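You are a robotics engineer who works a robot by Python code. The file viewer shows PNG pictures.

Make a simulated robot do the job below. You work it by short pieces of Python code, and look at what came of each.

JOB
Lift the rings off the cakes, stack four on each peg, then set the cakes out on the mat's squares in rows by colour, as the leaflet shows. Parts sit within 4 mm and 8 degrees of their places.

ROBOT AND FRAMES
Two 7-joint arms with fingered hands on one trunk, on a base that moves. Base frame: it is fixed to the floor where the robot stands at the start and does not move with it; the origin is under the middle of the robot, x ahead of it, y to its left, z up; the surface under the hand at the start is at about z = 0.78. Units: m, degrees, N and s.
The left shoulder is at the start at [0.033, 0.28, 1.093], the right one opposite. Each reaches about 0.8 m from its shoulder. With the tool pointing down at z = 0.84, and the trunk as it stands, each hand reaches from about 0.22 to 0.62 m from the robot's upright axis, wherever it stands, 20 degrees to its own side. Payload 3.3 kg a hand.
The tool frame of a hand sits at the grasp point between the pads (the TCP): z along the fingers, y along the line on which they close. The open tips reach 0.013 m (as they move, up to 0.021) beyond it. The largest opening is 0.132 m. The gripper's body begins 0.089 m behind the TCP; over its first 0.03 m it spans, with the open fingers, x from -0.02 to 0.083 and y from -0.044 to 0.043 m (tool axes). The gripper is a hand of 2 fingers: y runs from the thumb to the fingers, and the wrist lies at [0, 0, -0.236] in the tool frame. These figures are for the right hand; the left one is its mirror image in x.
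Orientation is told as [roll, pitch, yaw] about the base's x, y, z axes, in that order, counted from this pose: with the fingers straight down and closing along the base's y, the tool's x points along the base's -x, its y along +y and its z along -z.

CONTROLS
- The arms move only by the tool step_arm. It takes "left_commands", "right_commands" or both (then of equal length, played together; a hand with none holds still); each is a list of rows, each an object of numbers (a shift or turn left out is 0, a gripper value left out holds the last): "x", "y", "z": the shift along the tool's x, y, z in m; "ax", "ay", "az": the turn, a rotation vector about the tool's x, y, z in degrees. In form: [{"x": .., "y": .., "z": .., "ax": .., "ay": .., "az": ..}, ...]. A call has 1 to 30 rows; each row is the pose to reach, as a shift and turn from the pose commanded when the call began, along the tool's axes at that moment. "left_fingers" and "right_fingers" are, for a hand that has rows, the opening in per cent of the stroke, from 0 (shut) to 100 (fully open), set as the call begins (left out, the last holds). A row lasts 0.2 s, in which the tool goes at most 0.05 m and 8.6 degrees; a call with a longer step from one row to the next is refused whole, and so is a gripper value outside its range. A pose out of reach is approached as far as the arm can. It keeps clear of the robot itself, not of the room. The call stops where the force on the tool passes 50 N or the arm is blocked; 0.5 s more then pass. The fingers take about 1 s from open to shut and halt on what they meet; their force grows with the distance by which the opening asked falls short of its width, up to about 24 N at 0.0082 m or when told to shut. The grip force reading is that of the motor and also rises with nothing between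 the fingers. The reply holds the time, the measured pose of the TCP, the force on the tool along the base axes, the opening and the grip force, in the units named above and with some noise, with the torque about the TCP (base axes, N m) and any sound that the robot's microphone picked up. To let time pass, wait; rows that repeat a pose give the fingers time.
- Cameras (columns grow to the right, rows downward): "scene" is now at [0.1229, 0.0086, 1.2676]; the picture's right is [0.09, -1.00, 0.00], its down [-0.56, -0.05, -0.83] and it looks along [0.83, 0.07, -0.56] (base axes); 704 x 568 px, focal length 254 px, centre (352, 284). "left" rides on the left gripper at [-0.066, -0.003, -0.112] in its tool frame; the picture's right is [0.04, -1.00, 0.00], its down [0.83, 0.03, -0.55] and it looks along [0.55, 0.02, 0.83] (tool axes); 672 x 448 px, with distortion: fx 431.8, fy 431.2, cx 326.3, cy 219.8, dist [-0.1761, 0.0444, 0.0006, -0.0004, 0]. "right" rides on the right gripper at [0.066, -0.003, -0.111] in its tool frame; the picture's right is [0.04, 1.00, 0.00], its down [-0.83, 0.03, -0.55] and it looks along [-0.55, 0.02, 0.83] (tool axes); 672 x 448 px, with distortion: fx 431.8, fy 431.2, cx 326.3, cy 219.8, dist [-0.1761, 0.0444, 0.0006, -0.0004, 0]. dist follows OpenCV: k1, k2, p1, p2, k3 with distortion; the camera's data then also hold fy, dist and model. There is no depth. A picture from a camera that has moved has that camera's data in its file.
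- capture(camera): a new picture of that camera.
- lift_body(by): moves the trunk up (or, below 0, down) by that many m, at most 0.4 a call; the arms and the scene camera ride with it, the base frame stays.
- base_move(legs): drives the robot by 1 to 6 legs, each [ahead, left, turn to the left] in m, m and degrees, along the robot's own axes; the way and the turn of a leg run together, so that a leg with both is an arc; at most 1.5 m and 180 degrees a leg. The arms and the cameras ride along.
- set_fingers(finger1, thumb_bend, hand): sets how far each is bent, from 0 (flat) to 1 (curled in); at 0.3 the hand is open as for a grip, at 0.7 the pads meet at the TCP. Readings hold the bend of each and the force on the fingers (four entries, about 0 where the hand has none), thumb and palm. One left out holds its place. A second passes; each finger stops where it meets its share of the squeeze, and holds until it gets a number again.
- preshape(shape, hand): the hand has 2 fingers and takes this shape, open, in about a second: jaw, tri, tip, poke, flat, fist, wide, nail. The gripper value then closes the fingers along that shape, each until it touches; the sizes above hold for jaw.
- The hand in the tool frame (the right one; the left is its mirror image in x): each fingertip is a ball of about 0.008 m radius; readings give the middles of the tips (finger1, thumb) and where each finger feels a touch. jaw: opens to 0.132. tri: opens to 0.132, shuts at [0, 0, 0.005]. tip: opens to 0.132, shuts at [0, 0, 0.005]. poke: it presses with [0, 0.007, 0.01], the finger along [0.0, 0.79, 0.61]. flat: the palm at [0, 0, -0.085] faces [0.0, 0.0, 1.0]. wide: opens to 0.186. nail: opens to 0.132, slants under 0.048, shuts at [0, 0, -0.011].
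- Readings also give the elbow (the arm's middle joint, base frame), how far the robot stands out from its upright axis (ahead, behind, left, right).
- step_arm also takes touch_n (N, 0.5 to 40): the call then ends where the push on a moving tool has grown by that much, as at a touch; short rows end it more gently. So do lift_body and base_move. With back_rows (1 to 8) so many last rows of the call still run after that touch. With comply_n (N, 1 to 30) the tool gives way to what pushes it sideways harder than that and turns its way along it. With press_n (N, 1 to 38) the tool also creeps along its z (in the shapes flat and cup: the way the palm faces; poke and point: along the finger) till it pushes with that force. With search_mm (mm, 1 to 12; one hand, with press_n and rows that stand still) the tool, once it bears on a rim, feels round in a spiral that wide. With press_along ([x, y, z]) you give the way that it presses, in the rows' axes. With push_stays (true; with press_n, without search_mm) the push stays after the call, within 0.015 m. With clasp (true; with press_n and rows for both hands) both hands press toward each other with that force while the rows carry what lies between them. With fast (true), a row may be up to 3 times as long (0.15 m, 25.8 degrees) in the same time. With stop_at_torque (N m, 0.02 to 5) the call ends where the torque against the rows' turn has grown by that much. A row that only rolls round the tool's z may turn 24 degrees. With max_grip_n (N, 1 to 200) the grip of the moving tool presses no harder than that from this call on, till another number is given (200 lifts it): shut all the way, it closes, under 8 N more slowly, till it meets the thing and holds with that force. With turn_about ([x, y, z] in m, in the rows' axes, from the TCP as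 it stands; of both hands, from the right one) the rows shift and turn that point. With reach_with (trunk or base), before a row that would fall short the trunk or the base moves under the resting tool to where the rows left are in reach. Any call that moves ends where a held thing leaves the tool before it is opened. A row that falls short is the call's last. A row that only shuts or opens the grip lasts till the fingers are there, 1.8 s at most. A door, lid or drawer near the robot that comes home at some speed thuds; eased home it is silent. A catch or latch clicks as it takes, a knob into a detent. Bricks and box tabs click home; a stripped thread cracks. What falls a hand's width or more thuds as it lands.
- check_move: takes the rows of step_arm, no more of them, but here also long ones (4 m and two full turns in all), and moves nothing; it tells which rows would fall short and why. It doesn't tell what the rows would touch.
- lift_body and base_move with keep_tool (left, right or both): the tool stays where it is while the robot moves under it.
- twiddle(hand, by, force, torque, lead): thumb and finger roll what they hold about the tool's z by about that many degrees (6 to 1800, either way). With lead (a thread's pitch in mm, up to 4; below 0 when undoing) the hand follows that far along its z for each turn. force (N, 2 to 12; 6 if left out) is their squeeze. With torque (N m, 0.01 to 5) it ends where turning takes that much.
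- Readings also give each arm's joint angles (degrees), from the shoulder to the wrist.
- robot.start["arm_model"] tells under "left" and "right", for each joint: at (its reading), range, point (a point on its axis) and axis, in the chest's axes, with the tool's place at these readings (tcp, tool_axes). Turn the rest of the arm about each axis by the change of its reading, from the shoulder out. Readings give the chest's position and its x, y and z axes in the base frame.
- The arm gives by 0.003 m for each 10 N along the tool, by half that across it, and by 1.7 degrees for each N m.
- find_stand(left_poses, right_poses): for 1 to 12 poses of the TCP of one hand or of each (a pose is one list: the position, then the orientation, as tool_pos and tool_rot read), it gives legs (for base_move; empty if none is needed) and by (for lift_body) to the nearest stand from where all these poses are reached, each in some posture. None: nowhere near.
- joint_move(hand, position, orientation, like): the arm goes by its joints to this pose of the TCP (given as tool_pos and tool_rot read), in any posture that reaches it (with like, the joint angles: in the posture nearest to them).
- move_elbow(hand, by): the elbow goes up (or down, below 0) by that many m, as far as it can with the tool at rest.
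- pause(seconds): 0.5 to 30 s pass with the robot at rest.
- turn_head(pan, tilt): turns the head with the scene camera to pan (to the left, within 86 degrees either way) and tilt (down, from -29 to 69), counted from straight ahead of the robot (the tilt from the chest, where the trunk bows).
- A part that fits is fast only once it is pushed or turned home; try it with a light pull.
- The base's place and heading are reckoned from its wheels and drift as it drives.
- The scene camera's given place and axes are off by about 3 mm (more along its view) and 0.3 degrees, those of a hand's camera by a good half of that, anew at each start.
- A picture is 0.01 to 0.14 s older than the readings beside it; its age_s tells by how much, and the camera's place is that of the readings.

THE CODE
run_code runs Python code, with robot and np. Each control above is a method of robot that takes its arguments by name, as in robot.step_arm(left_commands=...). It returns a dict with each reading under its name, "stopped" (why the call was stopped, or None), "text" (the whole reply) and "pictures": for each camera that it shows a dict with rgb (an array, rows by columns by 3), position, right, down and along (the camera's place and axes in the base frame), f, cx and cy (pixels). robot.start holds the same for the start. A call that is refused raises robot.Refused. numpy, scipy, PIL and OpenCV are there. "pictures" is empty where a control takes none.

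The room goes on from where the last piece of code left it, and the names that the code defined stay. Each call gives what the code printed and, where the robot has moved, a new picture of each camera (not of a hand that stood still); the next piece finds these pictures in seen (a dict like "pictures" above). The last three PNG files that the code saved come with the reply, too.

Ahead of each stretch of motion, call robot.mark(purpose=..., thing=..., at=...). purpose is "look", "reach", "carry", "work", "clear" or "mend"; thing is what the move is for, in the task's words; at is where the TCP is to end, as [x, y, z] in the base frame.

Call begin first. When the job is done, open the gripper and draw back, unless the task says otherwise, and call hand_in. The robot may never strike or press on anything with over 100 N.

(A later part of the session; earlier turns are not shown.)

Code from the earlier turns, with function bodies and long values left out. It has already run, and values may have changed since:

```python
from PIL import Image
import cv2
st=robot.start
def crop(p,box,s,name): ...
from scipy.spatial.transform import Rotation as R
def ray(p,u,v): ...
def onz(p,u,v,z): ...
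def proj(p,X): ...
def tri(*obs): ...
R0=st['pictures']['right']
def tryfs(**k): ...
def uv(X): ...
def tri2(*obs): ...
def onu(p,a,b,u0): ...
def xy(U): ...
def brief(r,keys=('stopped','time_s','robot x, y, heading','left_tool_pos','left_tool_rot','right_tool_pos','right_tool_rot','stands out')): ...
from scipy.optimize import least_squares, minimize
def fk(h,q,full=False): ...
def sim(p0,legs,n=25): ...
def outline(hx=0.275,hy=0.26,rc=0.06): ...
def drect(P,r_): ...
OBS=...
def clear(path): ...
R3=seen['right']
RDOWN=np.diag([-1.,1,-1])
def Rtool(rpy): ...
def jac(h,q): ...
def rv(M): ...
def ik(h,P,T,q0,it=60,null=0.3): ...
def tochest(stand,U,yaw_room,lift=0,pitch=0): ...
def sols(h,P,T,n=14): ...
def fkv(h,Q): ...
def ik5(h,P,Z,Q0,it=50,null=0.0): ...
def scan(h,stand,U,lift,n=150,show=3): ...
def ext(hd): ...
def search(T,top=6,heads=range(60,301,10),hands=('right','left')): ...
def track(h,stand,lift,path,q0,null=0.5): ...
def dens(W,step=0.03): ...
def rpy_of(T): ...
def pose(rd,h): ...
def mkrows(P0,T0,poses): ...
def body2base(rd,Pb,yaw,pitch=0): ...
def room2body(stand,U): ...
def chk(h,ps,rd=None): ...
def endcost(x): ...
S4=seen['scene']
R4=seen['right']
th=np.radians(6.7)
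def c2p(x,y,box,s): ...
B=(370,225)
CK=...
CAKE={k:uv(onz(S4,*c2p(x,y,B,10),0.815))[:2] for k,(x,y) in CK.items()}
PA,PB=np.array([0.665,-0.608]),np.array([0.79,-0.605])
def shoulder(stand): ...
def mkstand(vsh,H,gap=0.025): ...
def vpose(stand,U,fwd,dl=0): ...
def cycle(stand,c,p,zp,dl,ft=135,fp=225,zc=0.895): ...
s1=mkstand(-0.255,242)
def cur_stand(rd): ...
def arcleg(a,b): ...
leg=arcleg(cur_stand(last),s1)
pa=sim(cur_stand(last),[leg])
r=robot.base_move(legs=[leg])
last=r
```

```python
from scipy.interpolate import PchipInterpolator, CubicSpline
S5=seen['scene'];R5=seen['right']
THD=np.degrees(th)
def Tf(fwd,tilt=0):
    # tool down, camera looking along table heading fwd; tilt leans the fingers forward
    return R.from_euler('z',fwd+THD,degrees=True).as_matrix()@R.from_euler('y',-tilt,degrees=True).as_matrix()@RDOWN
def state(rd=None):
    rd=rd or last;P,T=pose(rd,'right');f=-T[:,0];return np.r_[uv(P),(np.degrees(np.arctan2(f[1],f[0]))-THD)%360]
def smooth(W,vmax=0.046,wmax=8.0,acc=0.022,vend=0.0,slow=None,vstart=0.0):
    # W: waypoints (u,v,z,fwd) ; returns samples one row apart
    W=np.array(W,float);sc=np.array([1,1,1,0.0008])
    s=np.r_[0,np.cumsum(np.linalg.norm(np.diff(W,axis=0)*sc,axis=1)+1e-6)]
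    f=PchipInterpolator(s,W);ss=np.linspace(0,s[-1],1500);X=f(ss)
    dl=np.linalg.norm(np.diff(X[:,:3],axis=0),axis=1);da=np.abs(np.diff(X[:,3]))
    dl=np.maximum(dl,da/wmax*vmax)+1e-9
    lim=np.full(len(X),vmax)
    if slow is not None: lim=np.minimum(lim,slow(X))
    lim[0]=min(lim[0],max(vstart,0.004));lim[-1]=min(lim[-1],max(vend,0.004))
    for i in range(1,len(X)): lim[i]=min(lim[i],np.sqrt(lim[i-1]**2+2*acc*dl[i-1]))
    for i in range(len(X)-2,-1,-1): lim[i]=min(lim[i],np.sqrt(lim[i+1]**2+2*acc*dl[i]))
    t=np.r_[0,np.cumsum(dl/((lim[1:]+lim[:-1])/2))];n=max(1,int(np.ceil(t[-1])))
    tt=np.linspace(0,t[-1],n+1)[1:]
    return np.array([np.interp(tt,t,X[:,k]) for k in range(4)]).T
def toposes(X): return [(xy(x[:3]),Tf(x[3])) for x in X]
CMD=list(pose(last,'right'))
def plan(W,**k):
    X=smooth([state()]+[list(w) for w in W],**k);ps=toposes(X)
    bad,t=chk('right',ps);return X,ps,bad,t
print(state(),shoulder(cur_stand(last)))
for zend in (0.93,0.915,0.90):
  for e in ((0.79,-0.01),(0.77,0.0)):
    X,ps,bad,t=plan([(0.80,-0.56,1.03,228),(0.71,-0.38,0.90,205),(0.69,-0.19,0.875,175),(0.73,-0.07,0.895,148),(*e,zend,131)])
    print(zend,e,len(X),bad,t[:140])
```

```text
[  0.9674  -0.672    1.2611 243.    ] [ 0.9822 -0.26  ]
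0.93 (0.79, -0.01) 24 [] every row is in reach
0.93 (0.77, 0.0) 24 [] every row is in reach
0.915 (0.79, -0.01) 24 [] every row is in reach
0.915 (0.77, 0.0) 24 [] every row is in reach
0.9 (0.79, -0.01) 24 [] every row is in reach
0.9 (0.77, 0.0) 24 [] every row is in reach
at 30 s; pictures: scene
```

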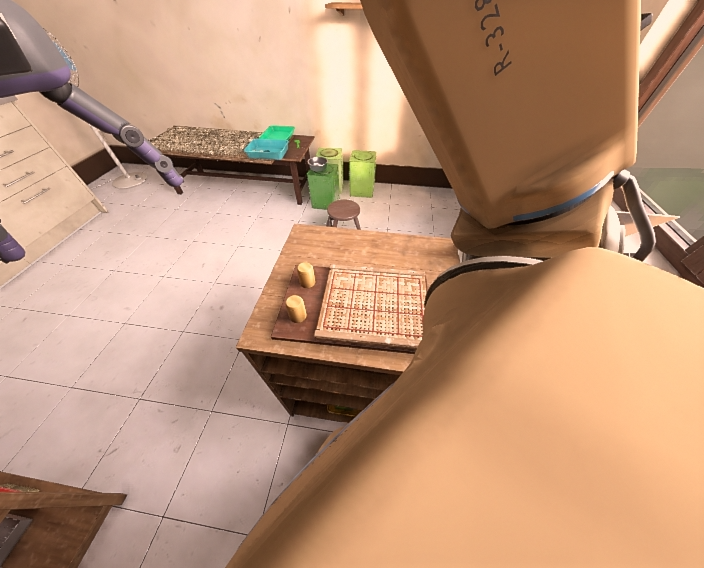

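```python
LOG=[]
def run(ps,fingers=None,quiet=False,**k):
    global last
    P0,T0=CMD
    a=dict(right_commands=mkrows(P0,T0,ps),**k)
    if fingers is not None: a['right_fingers']=float(fingers)
    r=robot.step_arm(**a);last=r;LOG.append(r)
    P,T=pose(r,'right')
    if r['stopped'] is None and np.linalg.norm(P-ps[-1][0])<0.004: CMD[:]=[np.array(ps[-1][0]),ps[-1][1]]
    else: CMD[:]=[P,T]
    if not quiet: print('t',r['time_s'],'stop',r['stopped'],'at',state(r),'err',(uv(P-ps[-1][0])*1000).round(1),'rot',r['right_tool_rot'],'F',r['right_contact_force'],'gap',r['right_finger_gap'],'grip',r['right_gripper_force'],'q',r['right_joint angles'],'chest z',r['chest position'][2])
    return r
X,ps,bad,t=plan([(0.80,-0.56,1.03,228),(0.71,-0.38,0.90,205),(0.695,-0.19,0.88,175),(0.735,-0.07,0.90,148),(0.79,0.0,0.925,131)]);print(t)
assert not bad
robot.mark(purpose="reach",thing="first ring",at=list(ps[-1][0]))
r=run(ps);print(r['text'])
```

```text
every row is in reach
t 36.0 stop None at [  0.7915   0.0004   0.9232 131.1   ] err [ 1.5  0.4 -1.8] rot [-0.1, 0.3, 137.8] F [-0.5, 0.2, 0.3] gap 0.1322 grip 0.1 q [47.0, 147.0, -121.2, 118.6, -25.6, 10.4, 78.3] chest z 1.2525
time_s: 36.0
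left_tool_pos: [1.2896, -0.6271, 1.2285]
left_tool_rot: [0.0, 0.1, -110.4]
left_contact_force: [0.3, 0.1, 0.8]
left_ft_torque: [-0.03, 0.0, 0.02]
left_finger_gap: 0.1319
left_gripper_force: 0.0
left_shape: jaw
left_bend: [0.3, 0.3]
left_finger forces: [0.1, 0.1, 0.0, 0.1, 0.0, 0.0]
left_fingertips: [[-0.0007, 0.074, 0.0057], [0.0002, -0.0745, 0.0054]]
left_joint angles: [148.7, 4.6, -124.4, 79.5, -79.8, 61.2, -118.1]
left_elbow: [1.4695, -0.4941, 1.4923]
right_tool_pos: [0.7861, 0.0927, 0.9232]
right_tool_rot: [-0.1, 0.3, 137.8]
right_contact_force: [-0.5, 0.2, 0.3]
right_ft_torque: [0.02, 0.0, 0.03]
right_finger_gap: 0.1322
right_gripper_force: 0.1
right_shape: jaw
right_bend: [0.3, 0.3]
right_finger forces: [0.0, 0.0, 0.0, 0.1, 0.0, 0.1]
right_fingertips: [[0.0002, 0.0739, 0.0048], [0.0006, -0.075, 0.0052]]
right_joint angles: [47.0, 147.0, -121.2, 118.6, -25.6, 10.4, 78.3]
right_elbow: [0.8988, 0.0863, 1.4054]
right joints allow a turn about the tool's z of: [90.0, -260.0]
trunk travel left (down, up): [-0.535, 0.226]
robot x, y, heading: [1.2763, -0.2198, -110.4]
stands out: [0.469, 0.295, 0.348, 0.616]
chest position: [1.2716, -0.2225, 1.2525]
chest axes: [[-0.3492, -0.937, -0.0139], [0.937, -0.3492, 0.0018], [-0.0065, -0.0124, 0.9999]]
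head pan, tilt: [-54.9, 50.0]
at 36 s; pictures: scene, right
```

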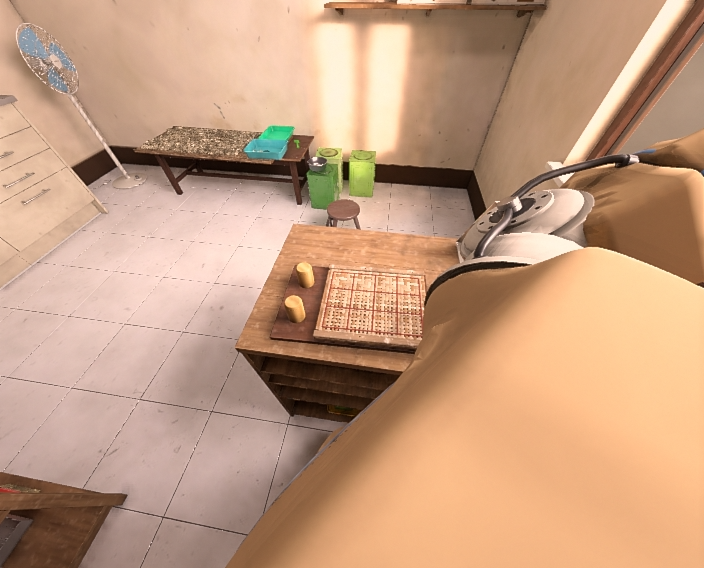

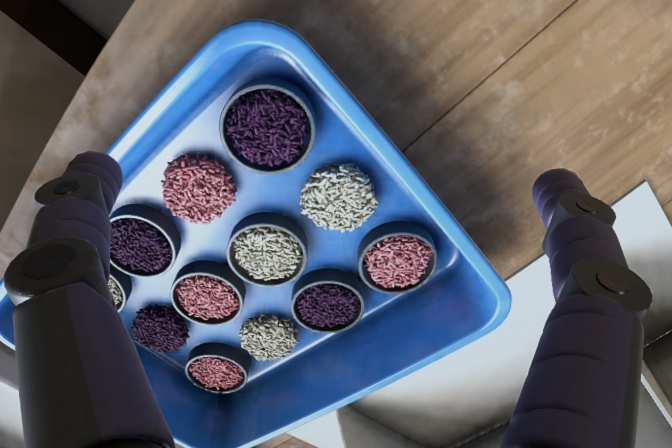

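```python
def grab(n=4,cam='right'):
    cs=[robot.capture(camera=cam)['pictures'][cam] for _ in range(n)]
    p=dict(cs[0]);p['rgb']=np.clip(np.mean([c['rgb'] for c in cs],0)+0.5,0,255).astype(np.uint8)
    for k in('position','right','down','along'): p[k]=np.mean([c[k] for c in cs],0)
    p['sd']=np.std([c['position'] for c in cs],0)
    return p
V1=grab(6);print(V1['position'],V1['sd'])
crop(V1,(150,10,520,310),4,'a.png')
crop(V1,(90,180,400,420),4.5,'b.png')
```

```text
[0.8364 0.0507 1.0342] [0. 0. 0.]
at 36 s; pictures: a.png, b.png
```

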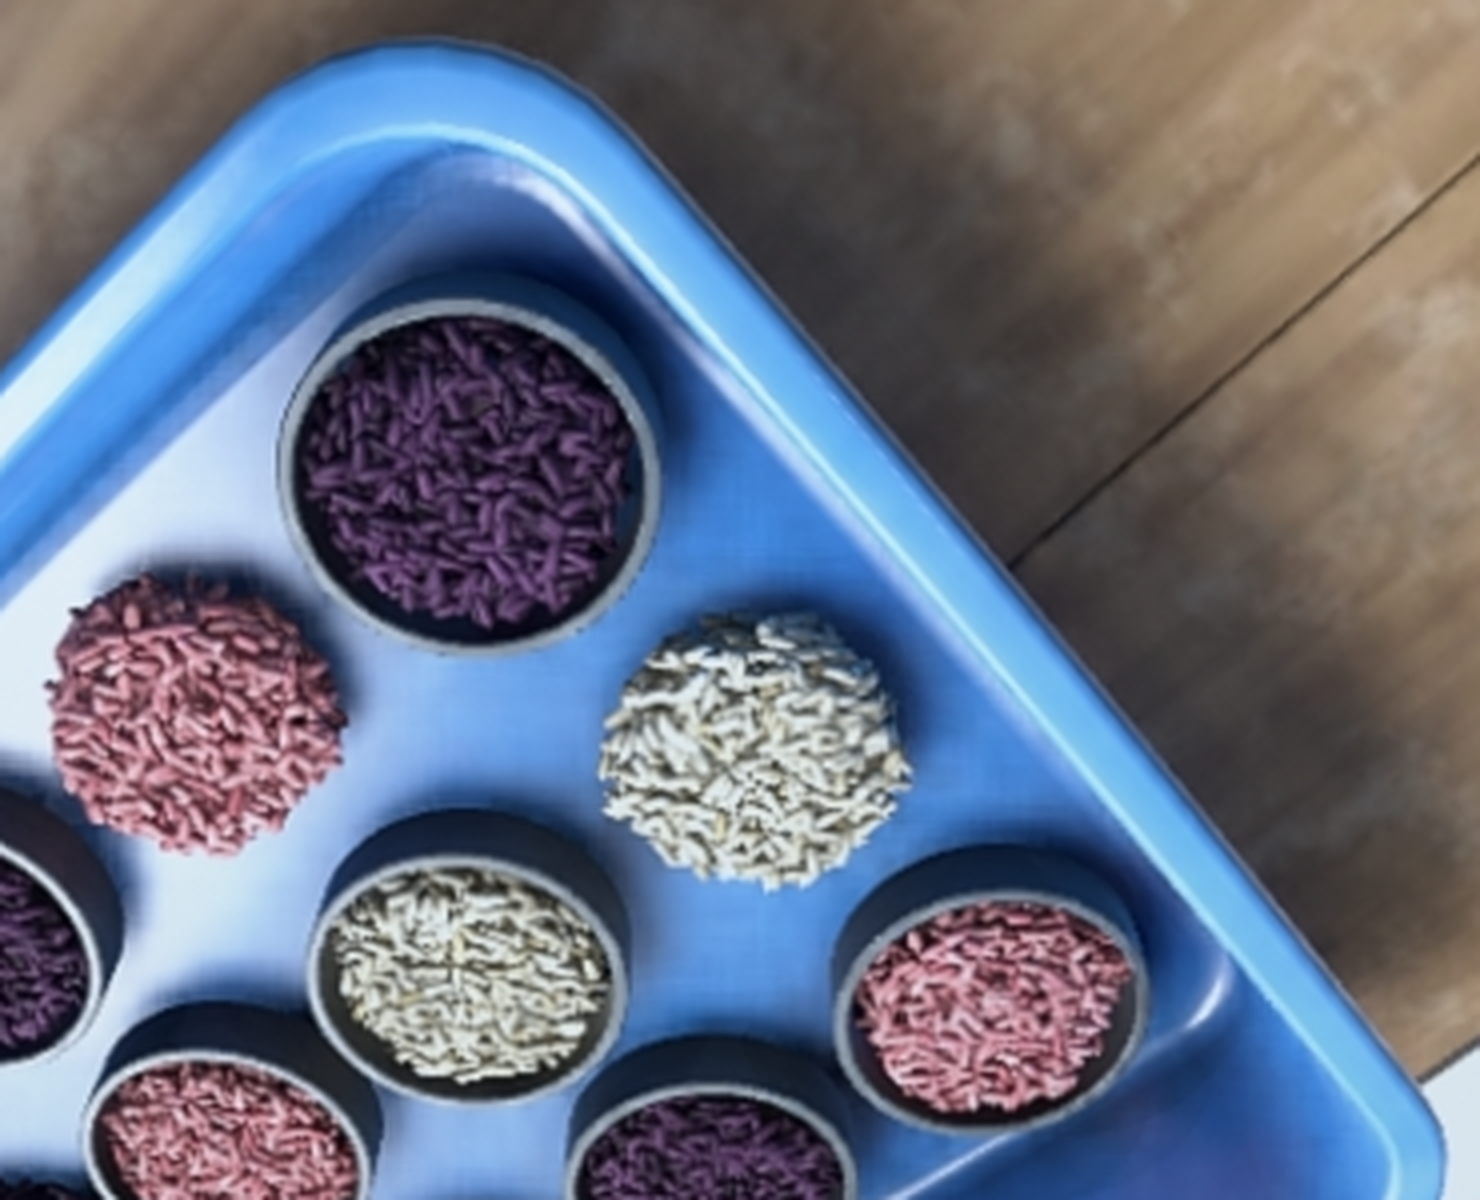

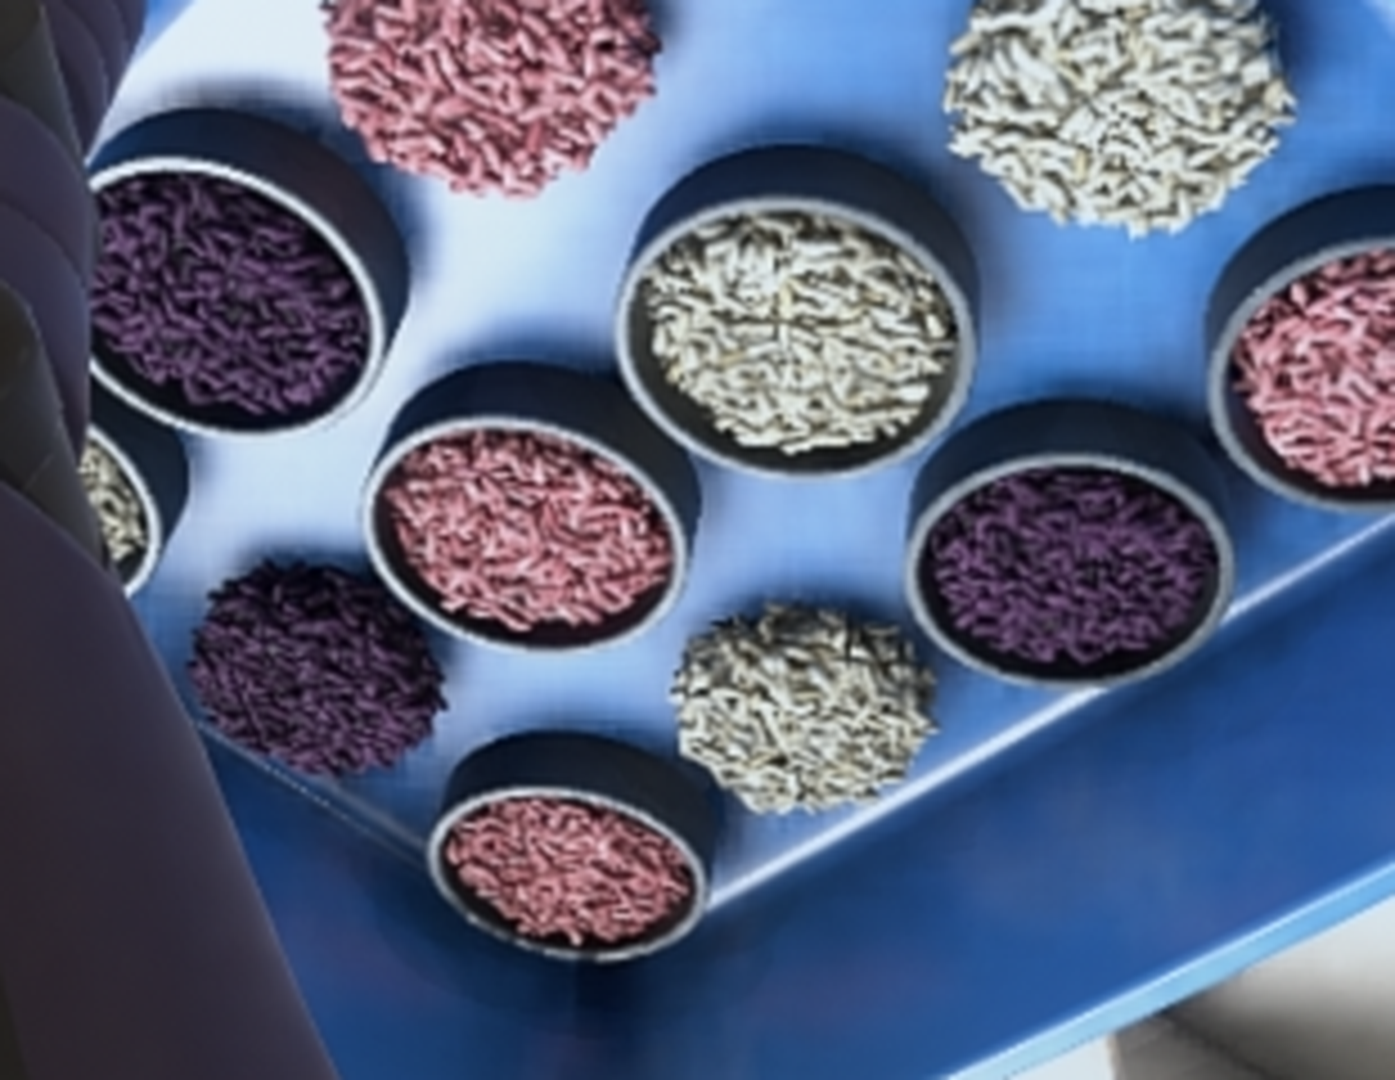

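```python
from scipy.ndimage import map_coordinates, gaussian_filter1d
def xyv(U):
    U=np.atleast_2d(U);c,s=np.cos(th),np.sin(th);return np.c_[U[:,0]*c-U[:,1]*s,U[:,0]*s+U[:,1]*c,U[:,2]]
def puv(p,U): return proj(p,xyv(U))
def samp(img,q): return map_coordinates(img,[q[:,1],q[:,0]],order=1,mode='constant',cval=np.nan)
def circfit(Pt,r0=None):
    c=Pt.mean(0) if r0 is None else r0[:2]
    f=lambda x:np.hypot(*(Pt-x[:2]).T)-x[2]
    s=least_squares(f,[*c,0.025],loss='cauchy',f_scale=0.0003);e=f(s.x)
    return s.x,np.median(np.abs(e)),np.mean(np.abs(e)<0.0005)
def ridge_pts(p,c,z,r0,w,n=120):
    g=p['rgb'].astype(float).min(2)
    an=np.linspace(0,2*np.pi,n,endpoint=False);rr=np.arange(r0-w-0.003,r0+w+0.003,0.0001)
    U=np.stack([c[0]+np.outer(np.cos(an),rr),c[1]+np.outer(np.sin(an),rr),np.full((n,len(rr)),z)],-1).reshape(-1,3)
    I=samp(g,puv(p,U)).reshape(n,-1);I=gaussian_filter1d(I,3,axis=1)
    k=17;Rg=np.minimum(I[:,k:-k]-I[:,:-2*k],I[:,k:-k]-I[:,2*k:]+15)+0.5*(I[:,k:-k]-I[:,:-2*k]);r2=rr[k:-k]
    Rg[:,np.abs(r2-r0)>w]=-99;Rg=np.nan_to_num(Rg,nan=-99)
    return an,r2,Rg
def fitring(p,c,z,r0=0.0255,w=0.005):
    c=np.array(c[:2],float)
    an,r2,Rg=ridge_pts(p,c,z,r0,w+0.002)
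    best=None;Rc=np.clip(Rg,-10,60)
    for dx in np.arange(-w,w+1e-9,0.0005):
        for dy in np.arange(-w,w+1e-9,0.0005):
            for dr in (-0.001,-0.0005,0,0.0005,0.001):
                rr=r0+dr+dx*np.cos(an)+dy*np.sin(an);i=np.clip(np.round((rr-r2[0])/0.0001).astype(int),0,len(r2)-1)
                s=Rc[np.arange(len(an)),i].sum()
                if best is None or s>best[0]: best=(s,dx,dy,dr)
    c=c+best[1:3];r0+=best[3]
    for it in range(2):
        an,r2,Rg=ridge_pts(p,c,z,r0,0.0012);i=Rg.argmax(1);ok=Rg.max(1)>15
        Pt=c+np.c_[np.cos(an),np.sin(an)][ok]*r2[i][ok,None]
        x,e,fr=circfit(Pt,np.r_[c,r0]);c=x[:2];r0=x[2]
    return x,e,fr*ok.mean(),puv(p,np.c_[Pt,np.full(len(Pt),z)])
def draw(p,circles=(),pts=(),box=(0,0,672,448),s=2,name='a.png'):
    im=np.array(Image.fromarray(p['rgb']).crop(box).resize((int((box[2]-box[0])*s),int((box[3]-box[1])*s)),Image.BICUBIC))
    an=np.linspace(0,2*np.pi,60)
    tr=lambda q:((q+0.5-box[:2])*s-0.5)
    for (u_,v_,z_,r_) in circles:
        q=tr(puv(p,np.c_[u_+r_*np.cos(an),v_+r_*np.sin(an),np.full(60,z_)]))
        for a in q: cv2.circle(im,(int(round(a[0])),int(round(a[1]))),1,(0,255,0),-1)
    for U in pts:
        a=tr(puv(p,U))[0];cv2.drawMarker(im,(int(round(a[0])),int(round(a[1]))),(255,255,0),cv2.MARKER_CROSS,12,1)
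    Image.fromarray(im).save(name)
PX={(2,0):(267,129),(1,1):(267,255),(0,0):(398,263),(0,1):(328,307),(1,2):(207,298),(0,3):(216,374),(2,2):(139,246)}
RING={}
for k,(a,b) in PX.items():
    c=uv(onz(V1,a,b,0.81));x,e,fr,q=fitring(V1,c,0.81);RING[k]=x;print(k,x,round(e,5),round(fr,2))
draw(V1,[(*x[:2],0.81,x[2]) for x in RING.values()]+[(*x[:2],0.794,x[2]+0.001) for x in RING.values()],box=(90,60,460,410),s=3.5)
```

```text
(2, 0) [0.8003 0.0401 0.0255] 9e-05 1.0
(1, 1) [0.7449 0.1085 0.0255] 0.00011 0.94
(0, 0) [0.6769 0.0529 0.0252] 0.00012 0.9
(0, 1) [0.6833 0.1147 0.0254] 0.0001 0.92
(1, 2) [0.7513 0.1705 0.0255] 0.0001 0.99
(0, 3) [0.6961 0.2384 0.0253] 0.00012 0.98
(2, 2) [0.8132 0.1642 0.0256] 0.0001 0.78
at 36 s; pictures: a.png
```

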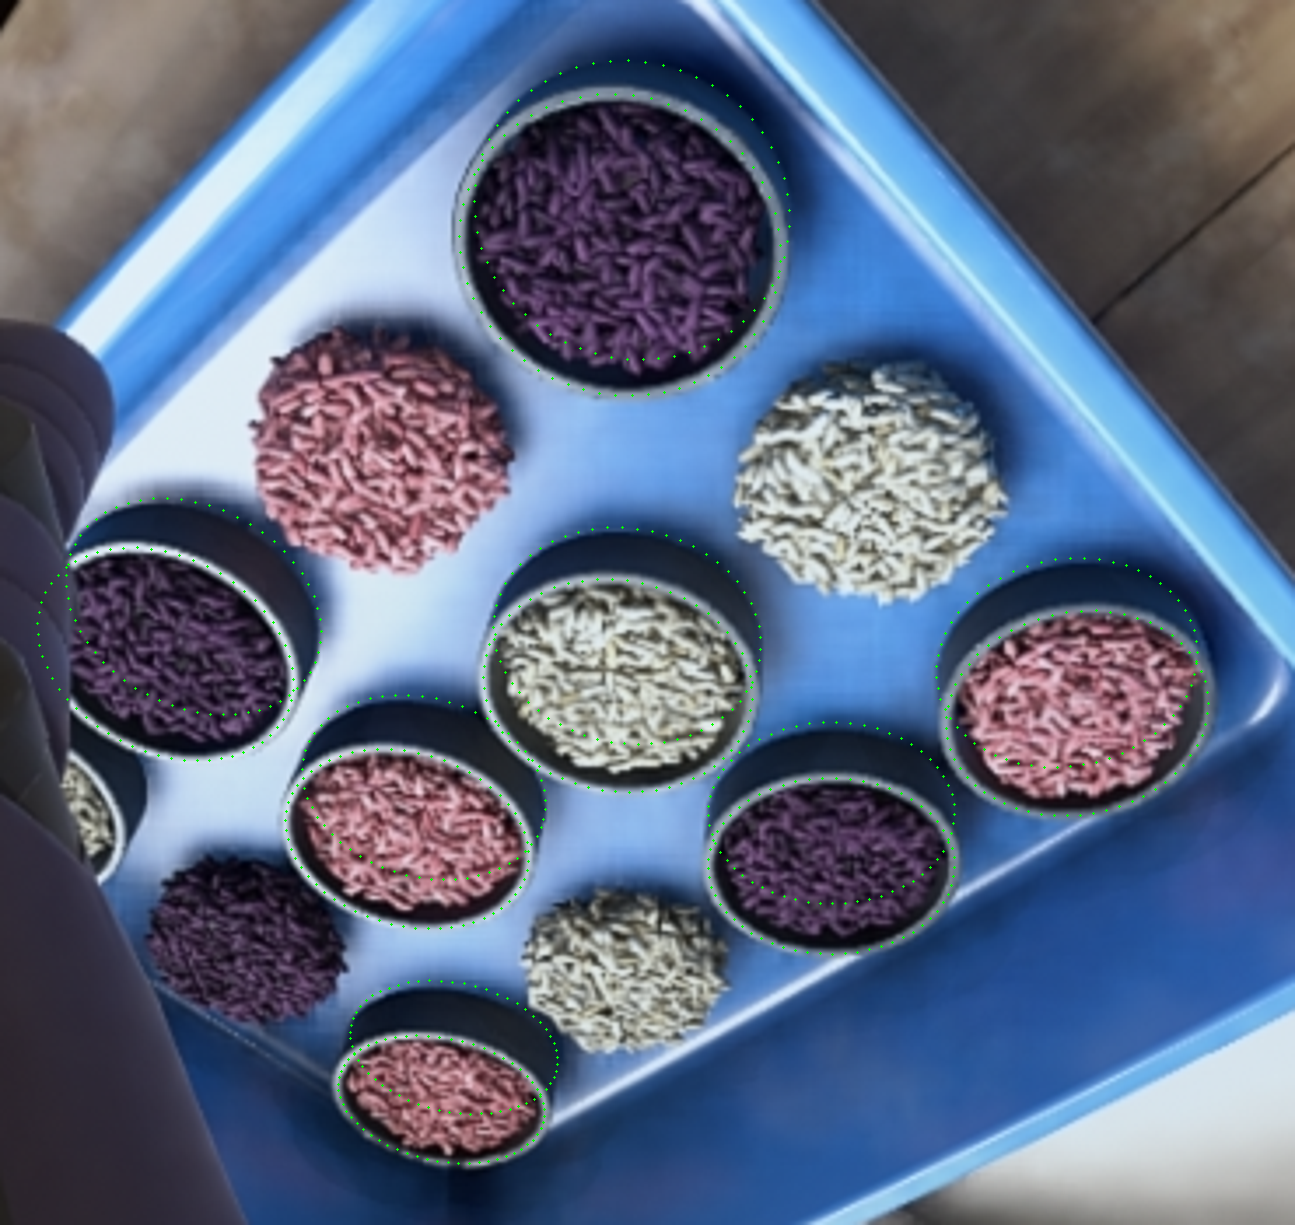

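```python
X,ps,bad,t=plan([(0.7995,0.037,0.885,129),(0.8003,0.0401,0.862,129)]);print(len(ps),t)
assert not bad
robot.mark(purpose="reach",thing="first ring",at=list(xy([0.8003,0.0401,0.808])))
r=run(ps,fingers=49);print(r['right_fingertips'],r['right_bend'])
V2=grab(6)
```

```text
4 every row is in reach
t 37.3 stop None at [  0.8024   0.0397   0.8617 129.    ] err [ 2.1 -0.4 -0.3] rot [0.0, 0.2, 135.7] F [-0.3, -0.2, 0.0] gap 0.0751 grip 6.2 q [54.9, 137.7, -139.9, 106.5, -12.9, 9.8, 76.2] chest z 1.2528
[[-0.0001, 0.0418, 0.0053], [0.0004, -0.0448, 0.0055]] [0.5, 0.47]
at 37 s; pictures: scene, right
```

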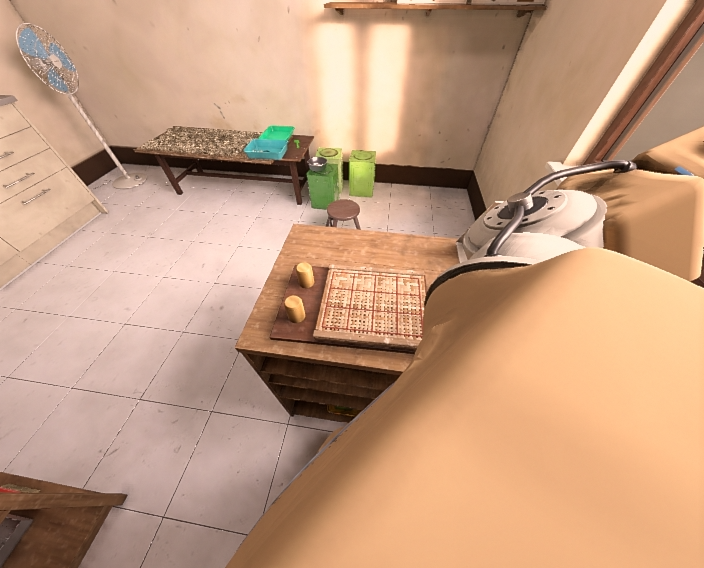

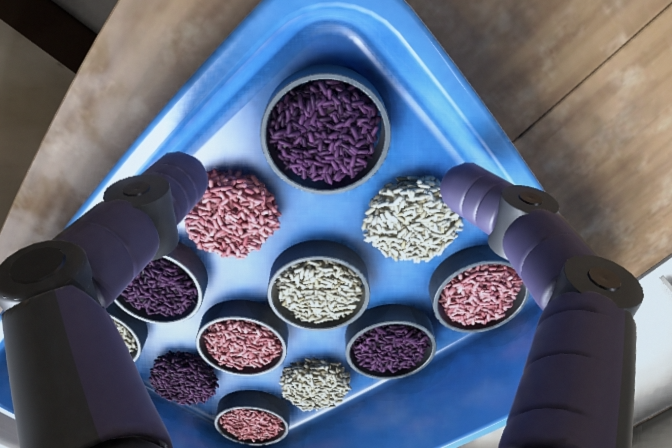

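```python
rd=robot.capture(camera='right');print(rd.keys())
print({k:rd.get(k) for k in('right_tool_pos','right_tool_rot','right_finger_gap','right_fingertips','time_s')})
print(V2['position'],V2['sd'])
for z in (0.80,0.805,0.81):
    print('z',z)
    for k in ((2,0),(1,1),(0,1),(1,2),(0,3)):
        c=uv(onz(V1,*PX[k],z));r0=0.0254*(V1['position'][2]-z)/(V1['position'][2]-0.81)
        x1,e,fr,q=fitring(V1,c,z,r0);x2,e2,fr2,q=fitring(V2,x1,z,r0,w=0.006);print('  ',k,x1,((x2-x1)*1000).round(2),round(fr2,2))
def totool(p,rd):
    P,T=pose(rd,'right');o=dict(p);o['position']=T.T@(p['position']-P)
    for k in('right','down','along'): o[k]=T.T@p[k]
    return o
def onx(pt,a,b,x):
    o,d=ray(pt,a,b);return o+d*(x-o[0])/d[0]
Vt=totool(V2,rd if 'right_tool_pos' in rd else last);print(Vt['position'],Vt['right'],Vt['down'],Vt['along'])
crop(V2,(0,130,240,340),5,'a.png');crop(V2,(420,140,660,340),5,'b.png')
for n,a,b,x in [('dist joint',133,188,.011),('mid joint',35,265,.014),('dist joint r',531,196,.011),('mid r',604,277,.014),('tip l',182,177,0),('tip r',466,188,0)]: print(n,onx(Vt,a,b,x))
```

```text
dict_keys(['stopped', 'text', 'taken', 'pictures'])
{'right_tool_pos': None, 'right_tool_rot': None, 'right_finger_gap': None, 'right_fingertips': None, 'time_s': None}
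[0.8421 0.0898 0.9715] [0. 0. 0.]
z 0.8
   (2, 0) [0.7987 0.044  0.0266] [ 1.39  0.52 -0.12] 1.0
   (1, 1) [0.7408 0.1155 0.0266] [ 1.96  0.18 -0.2 ] 0.95
   (0, 1) [0.6764 0.1219 0.0266] [ 2.35  0.46 -0.19] 0.97
   (1, 2) [0.7475 0.1802 0.0266] [ 2.05 -0.19 -0.14] 1.0
   (0, 3) [0.6898 0.2512 0.0264] [ 2.58 -0.24 -0.14] 0.96
z 0.805
   (2, 0) [0.7995 0.042  0.0261] [ 1.94  0.92 -0.33] 1.0
   (1, 1) [0.7428 0.112  0.0261] [ 2.95  0.03 -0.41] 0.93
   (0, 1) [0.6798 0.1183 0.026 ] [ 3.84  0.25 -0.39] 0.97
   (1, 2) [0.7493 0.1754 0.0261] [ 3.   -0.85 -0.34] 0.99
   (0, 3) [0.693  0.2448 0.0258] [ 3.95 -1.46 -0.34] 0.97
z 0.81
   (2, 0) [0.8003 0.0401 0.0255] [ 2.49  1.3  -0.53] 1.0
   (1, 1) [0.7449 0.1085 0.0255] [ 3.94 -0.11 -0.61] 0.92
   (0, 1) [0.6833 0.1147 0.0254] [ 5.31  0.02 -0.59] 0.98
   (1, 2) [0.7513 0.1705 0.0255] [ 3.93 -1.51 -0.55] 1.0
   (0, 3) [0.6961 0.2384 0.0253] [ 5.32 -2.66 -0.53] 0.96
[ 0.0662 -0.0039 -0.1096] [ 0.0403  0.9992 -0.0018] [-0.8329  0.0326 -0.5524] [-0.552   0.0237  0.8335]
dist joint [ 0.011  -0.0521 -0.0141]
mid joint [ 0.014  -0.0585 -0.05  ]
dist joint r [ 0.011  0.055 -0.011]
mid r [ 0.014   0.055  -0.0485]
tip l [ 0.     -0.048   0.0129]
tip r [0.     0.045  0.0121]
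at 37 s; pictures: a.png, b.png
```

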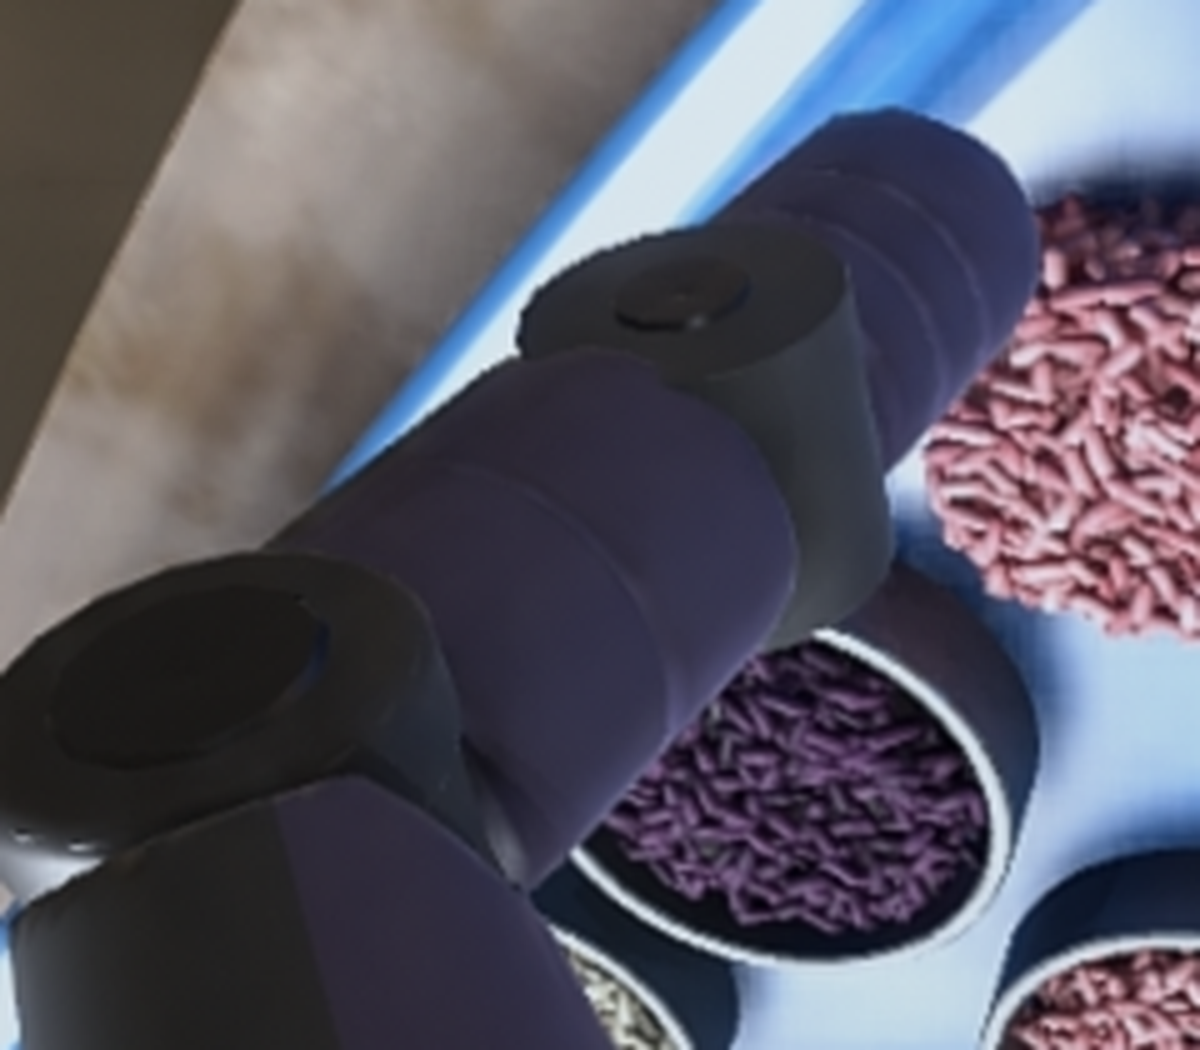

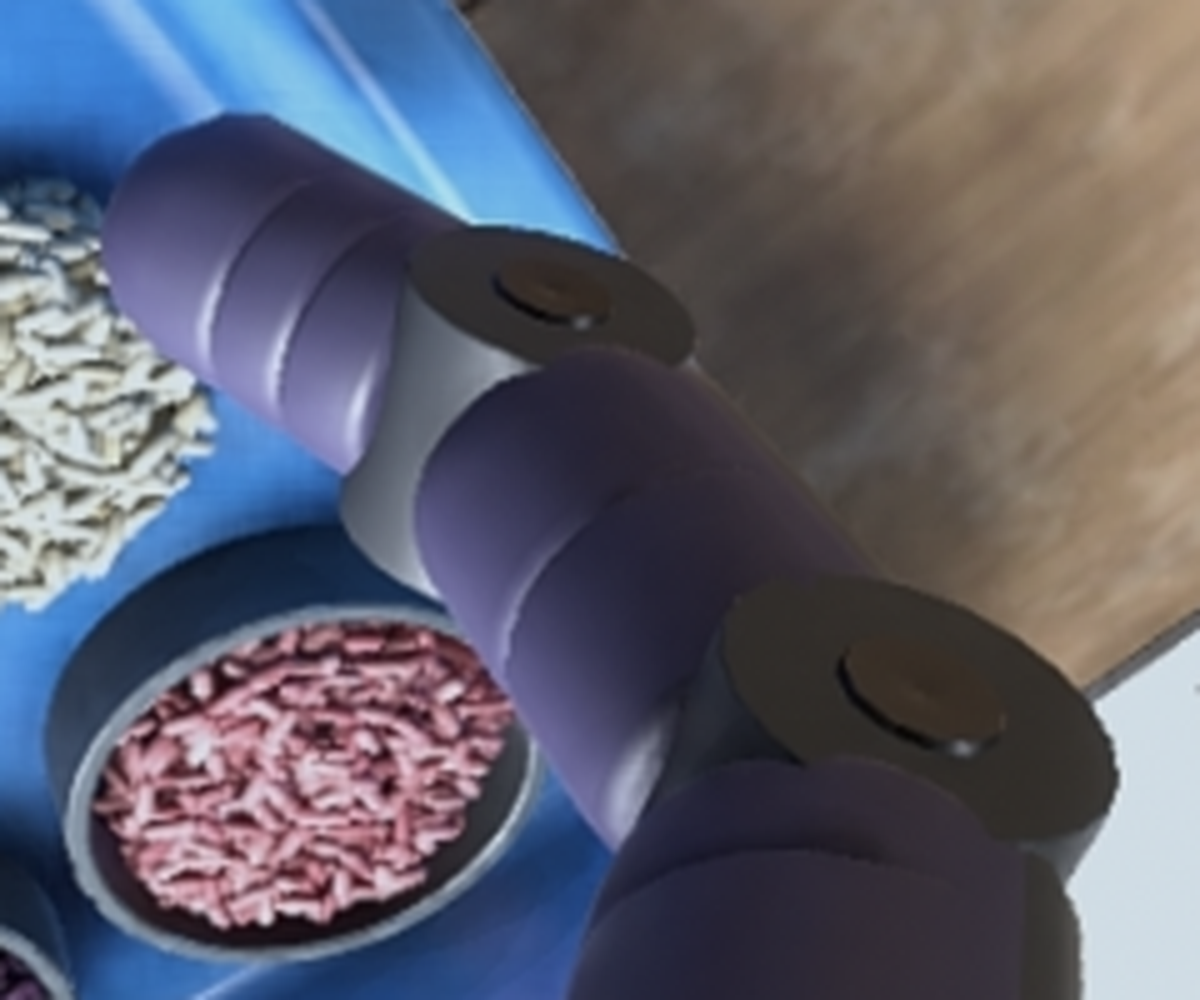

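```python
def ortho(p,z,ur,vr,res=0.0003):
    us=np.arange(ur[0],ur[1],res);vs=np.arange(vr[1],vr[0],-res)
    Ug,Vg=np.meshgrid(us,vs);X=xyv(np.c_[Ug.ravel(),Vg.ravel(),np.full(Ug.size,z)])
    q=proj(p,X).astype(np.float32)
    d=X-p['position'];zz=d@p['along'];bad=(zz<0.01)|(np.hypot(d@p['right'],d@p['down'])>1.25*zz);q[bad]=-10
    return cv2.remap(p['rgb'],q[:,0].reshape(Ug.shape),q[:,1].reshape(Ug.shape),cv2.INTER_CUBIC)
def grid(im,ur,vr,res,step=0.02):
    im=im.copy()
    for u_ in np.arange(np.ceil(ur[0]/step)*step,ur[1],step):
        for v_ in np.arange(np.ceil(vr[0]/step)*step,vr[1],step):
            cv2.circle(im,(int((u_-ur[0])/res),int((vr[1]-v_)/res)),2,(255,255,0),-1)
        cv2.putText(im,'%.2f'%u_,(int((u_-ur[0])/res)-15,12),0,0.4,(255,255,0),1)
    for v_ in np.arange(np.ceil(vr[0]/step)*step,vr[1],step): cv2.putText(im,'%.2f'%v_,(0,int((vr[1]-v_)/res)+4),0,0.4,(255,255,0),1)
    return im
ur=(0.58,0.90);vr=(-0.04,0.34)
Image.fromarray(grid(ortho(V1,0.781,ur,vr),ur,vr,0.0003)).save('a.png')
for z,n in ((0.84,'b.png'),):
    a=ortho(V1,z,ur,vr);b=ortho(V2,z,ur,vr);Image.fromarray(grid((a//2+b//2),ur,vr,0.0003)).save(n)
```

```text
at 37 s; pictures: a.png, b.png
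```

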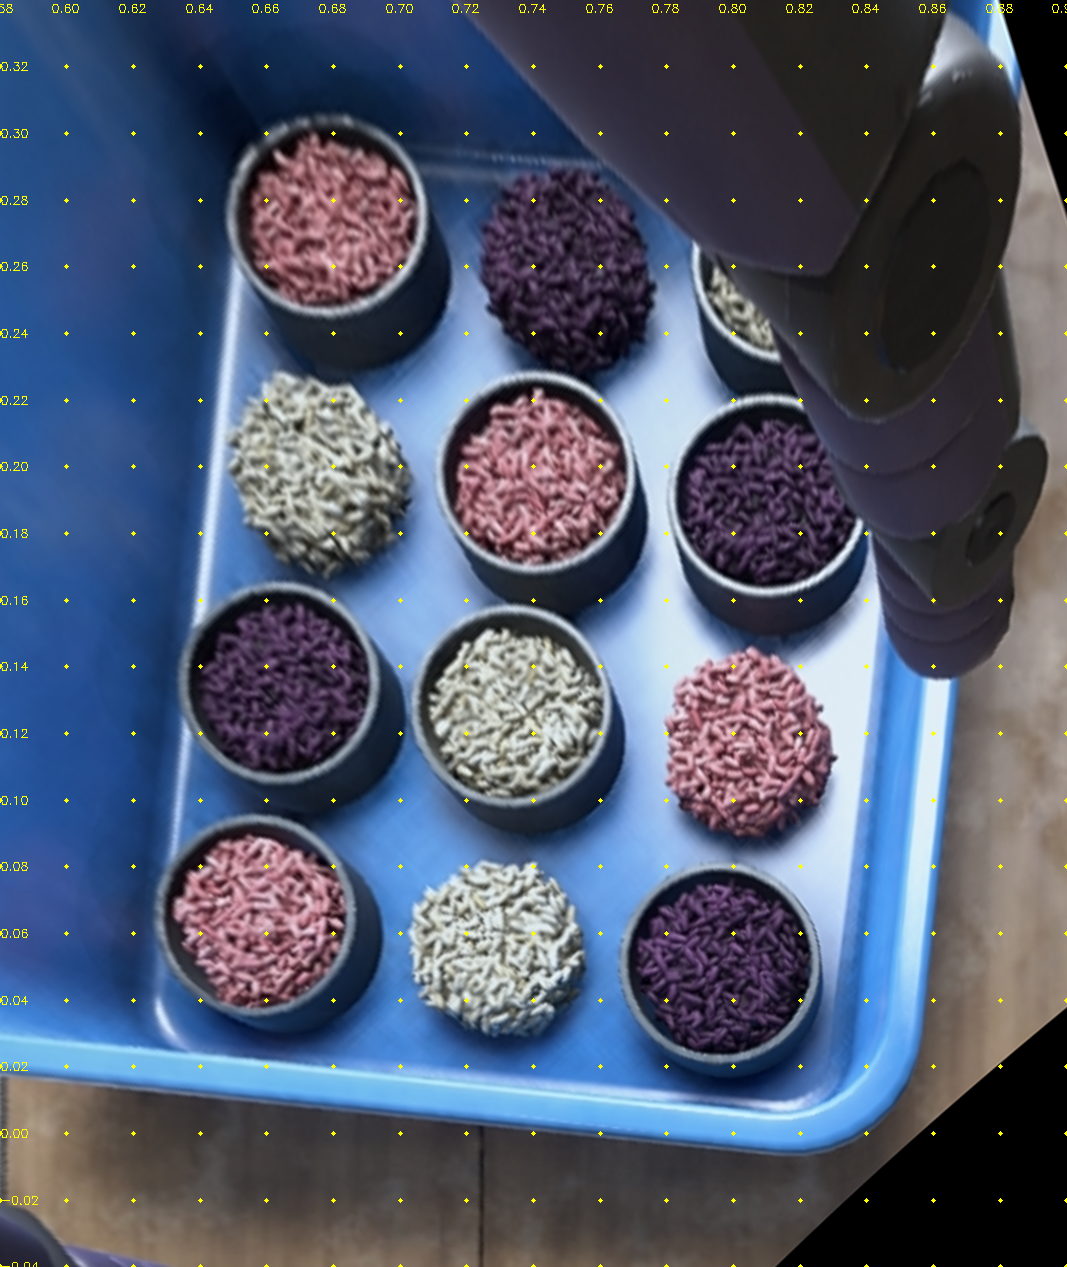

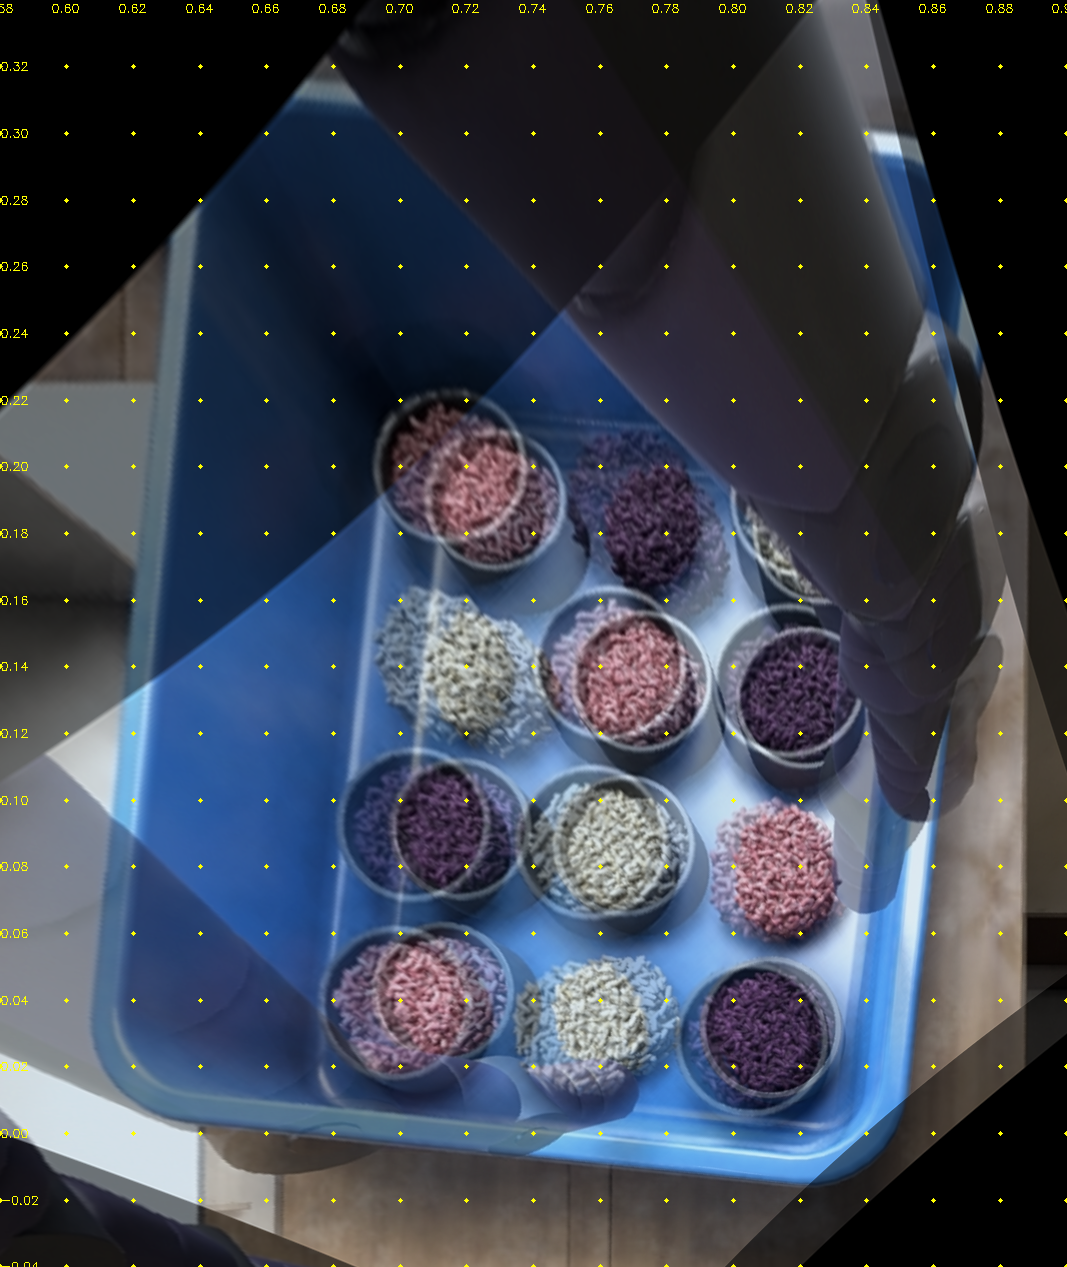

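```python
print(robot.check_move(right_commands=[dict(x=0)])['text'])
# nominal camera in the tool frame
def camtool():
    p=dict(R0);P,T=pose(st,'right');o=totool(R0,st);o['position']=np.array([0.066,-0.003,-0.111]);return o
CT=camtool();print(totool(R0,st)['position'],totool(R3,LOG[0])['position'] if 0 else '',CT['right'],CT['down'],CT['along'])
crop(R4,(0,140,160,320),5,'a.png');crop(R4,(510,150,670,330),5,'b.png')
op=dict(dl=(66,187),ml=(48,260),dr=(589,206),mr=(612,281))
hc=dict(dl=c2p(682,293,(0,130),5),ml=c2p(187,676,(0,130),5),dr=c2p(555,287,(420,140),5),mr=c2p(925,690,(420,140),5))
for x in (0.006,0.008,0.010,0.012,0.014):
    print(x,'open',{k:onx(CT,*v,x)[1:].round(4).tolist() for k,v in op.items()},'\n      half',{k:onx(CT,*v,x)[1:].round(4).tolist() for k,v in hc.items()})
```

```text
every row is in reach
right fingertips at the last pose, as now bent (base frame): [[0.763, 0.106, 0.856], [0.822, 0.166, 0.856]]
[ 0.0649 -0.0023 -0.109 ]  [ 0.0402  0.9992 -0.0001] [-0.8309  0.0333 -0.5553] [-0.5549  0.0223  0.8317]
0.006 open {'dl': [-0.0762, -0.0084], 'ml': [-0.0634, -0.0411], 'dr': [0.0778, -0.0089], 'mr': [0.0657, -0.0426]} 
      half {'dl': [-0.0544, -0.0082], 'ml': [-0.0652, -0.043], 'dr': [0.06, -0.0052], 'mr': [0.0643, -0.0414]}
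0.008 open {'dl': [-0.0737, -0.0118], 'ml': [-0.0614, -0.0435], 'dr': [0.0751, -0.0123], 'mr': [0.0634, -0.0449]} 
      half {'dl': [-0.0527, -0.0116], 'ml': [-0.0631, -0.0453], 'dr': [0.0579, -0.0087], 'mr': [0.0621, -0.0437]}
0.01 open {'dl': [-0.0713, -0.0152], 'ml': [-0.0594, -0.0458], 'dr': [0.0724, -0.0157], 'mr': [0.0611, -0.0471]} 
      half {'dl': [-0.051, -0.015], 'ml': [-0.061, -0.0475], 'dr': [0.0558, -0.0123], 'mr': [0.0598, -0.046]}
0.012 open {'dl': [-0.0688, -0.0187], 'ml': [-0.0574, -0.0481], 'dr': [0.0697, -0.0191], 'mr': [0.0588, -0.0494]} 
      half {'dl': [-0.0492, -0.0185], 'ml': [-0.059, -0.0498], 'dr': [0.0537, -0.0158], 'mr': [0.0576, -0.0484]}
0.014 open {'dl': [-0.0664, -0.0221], 'ml': [-0.0554, -0.0505], 'dr': [0.067, -0.0225], 'mr': [0.0565, -0.0517]} 
      half {'dl': [-0.0475, -0.0219], 'ml': [-0.0569, -0.0521], 'dr': [0.0516, -0.0193], 'mr': [0.0553, -0.0507]}
at 37 s; pictures: scene, a.png, b.png
```

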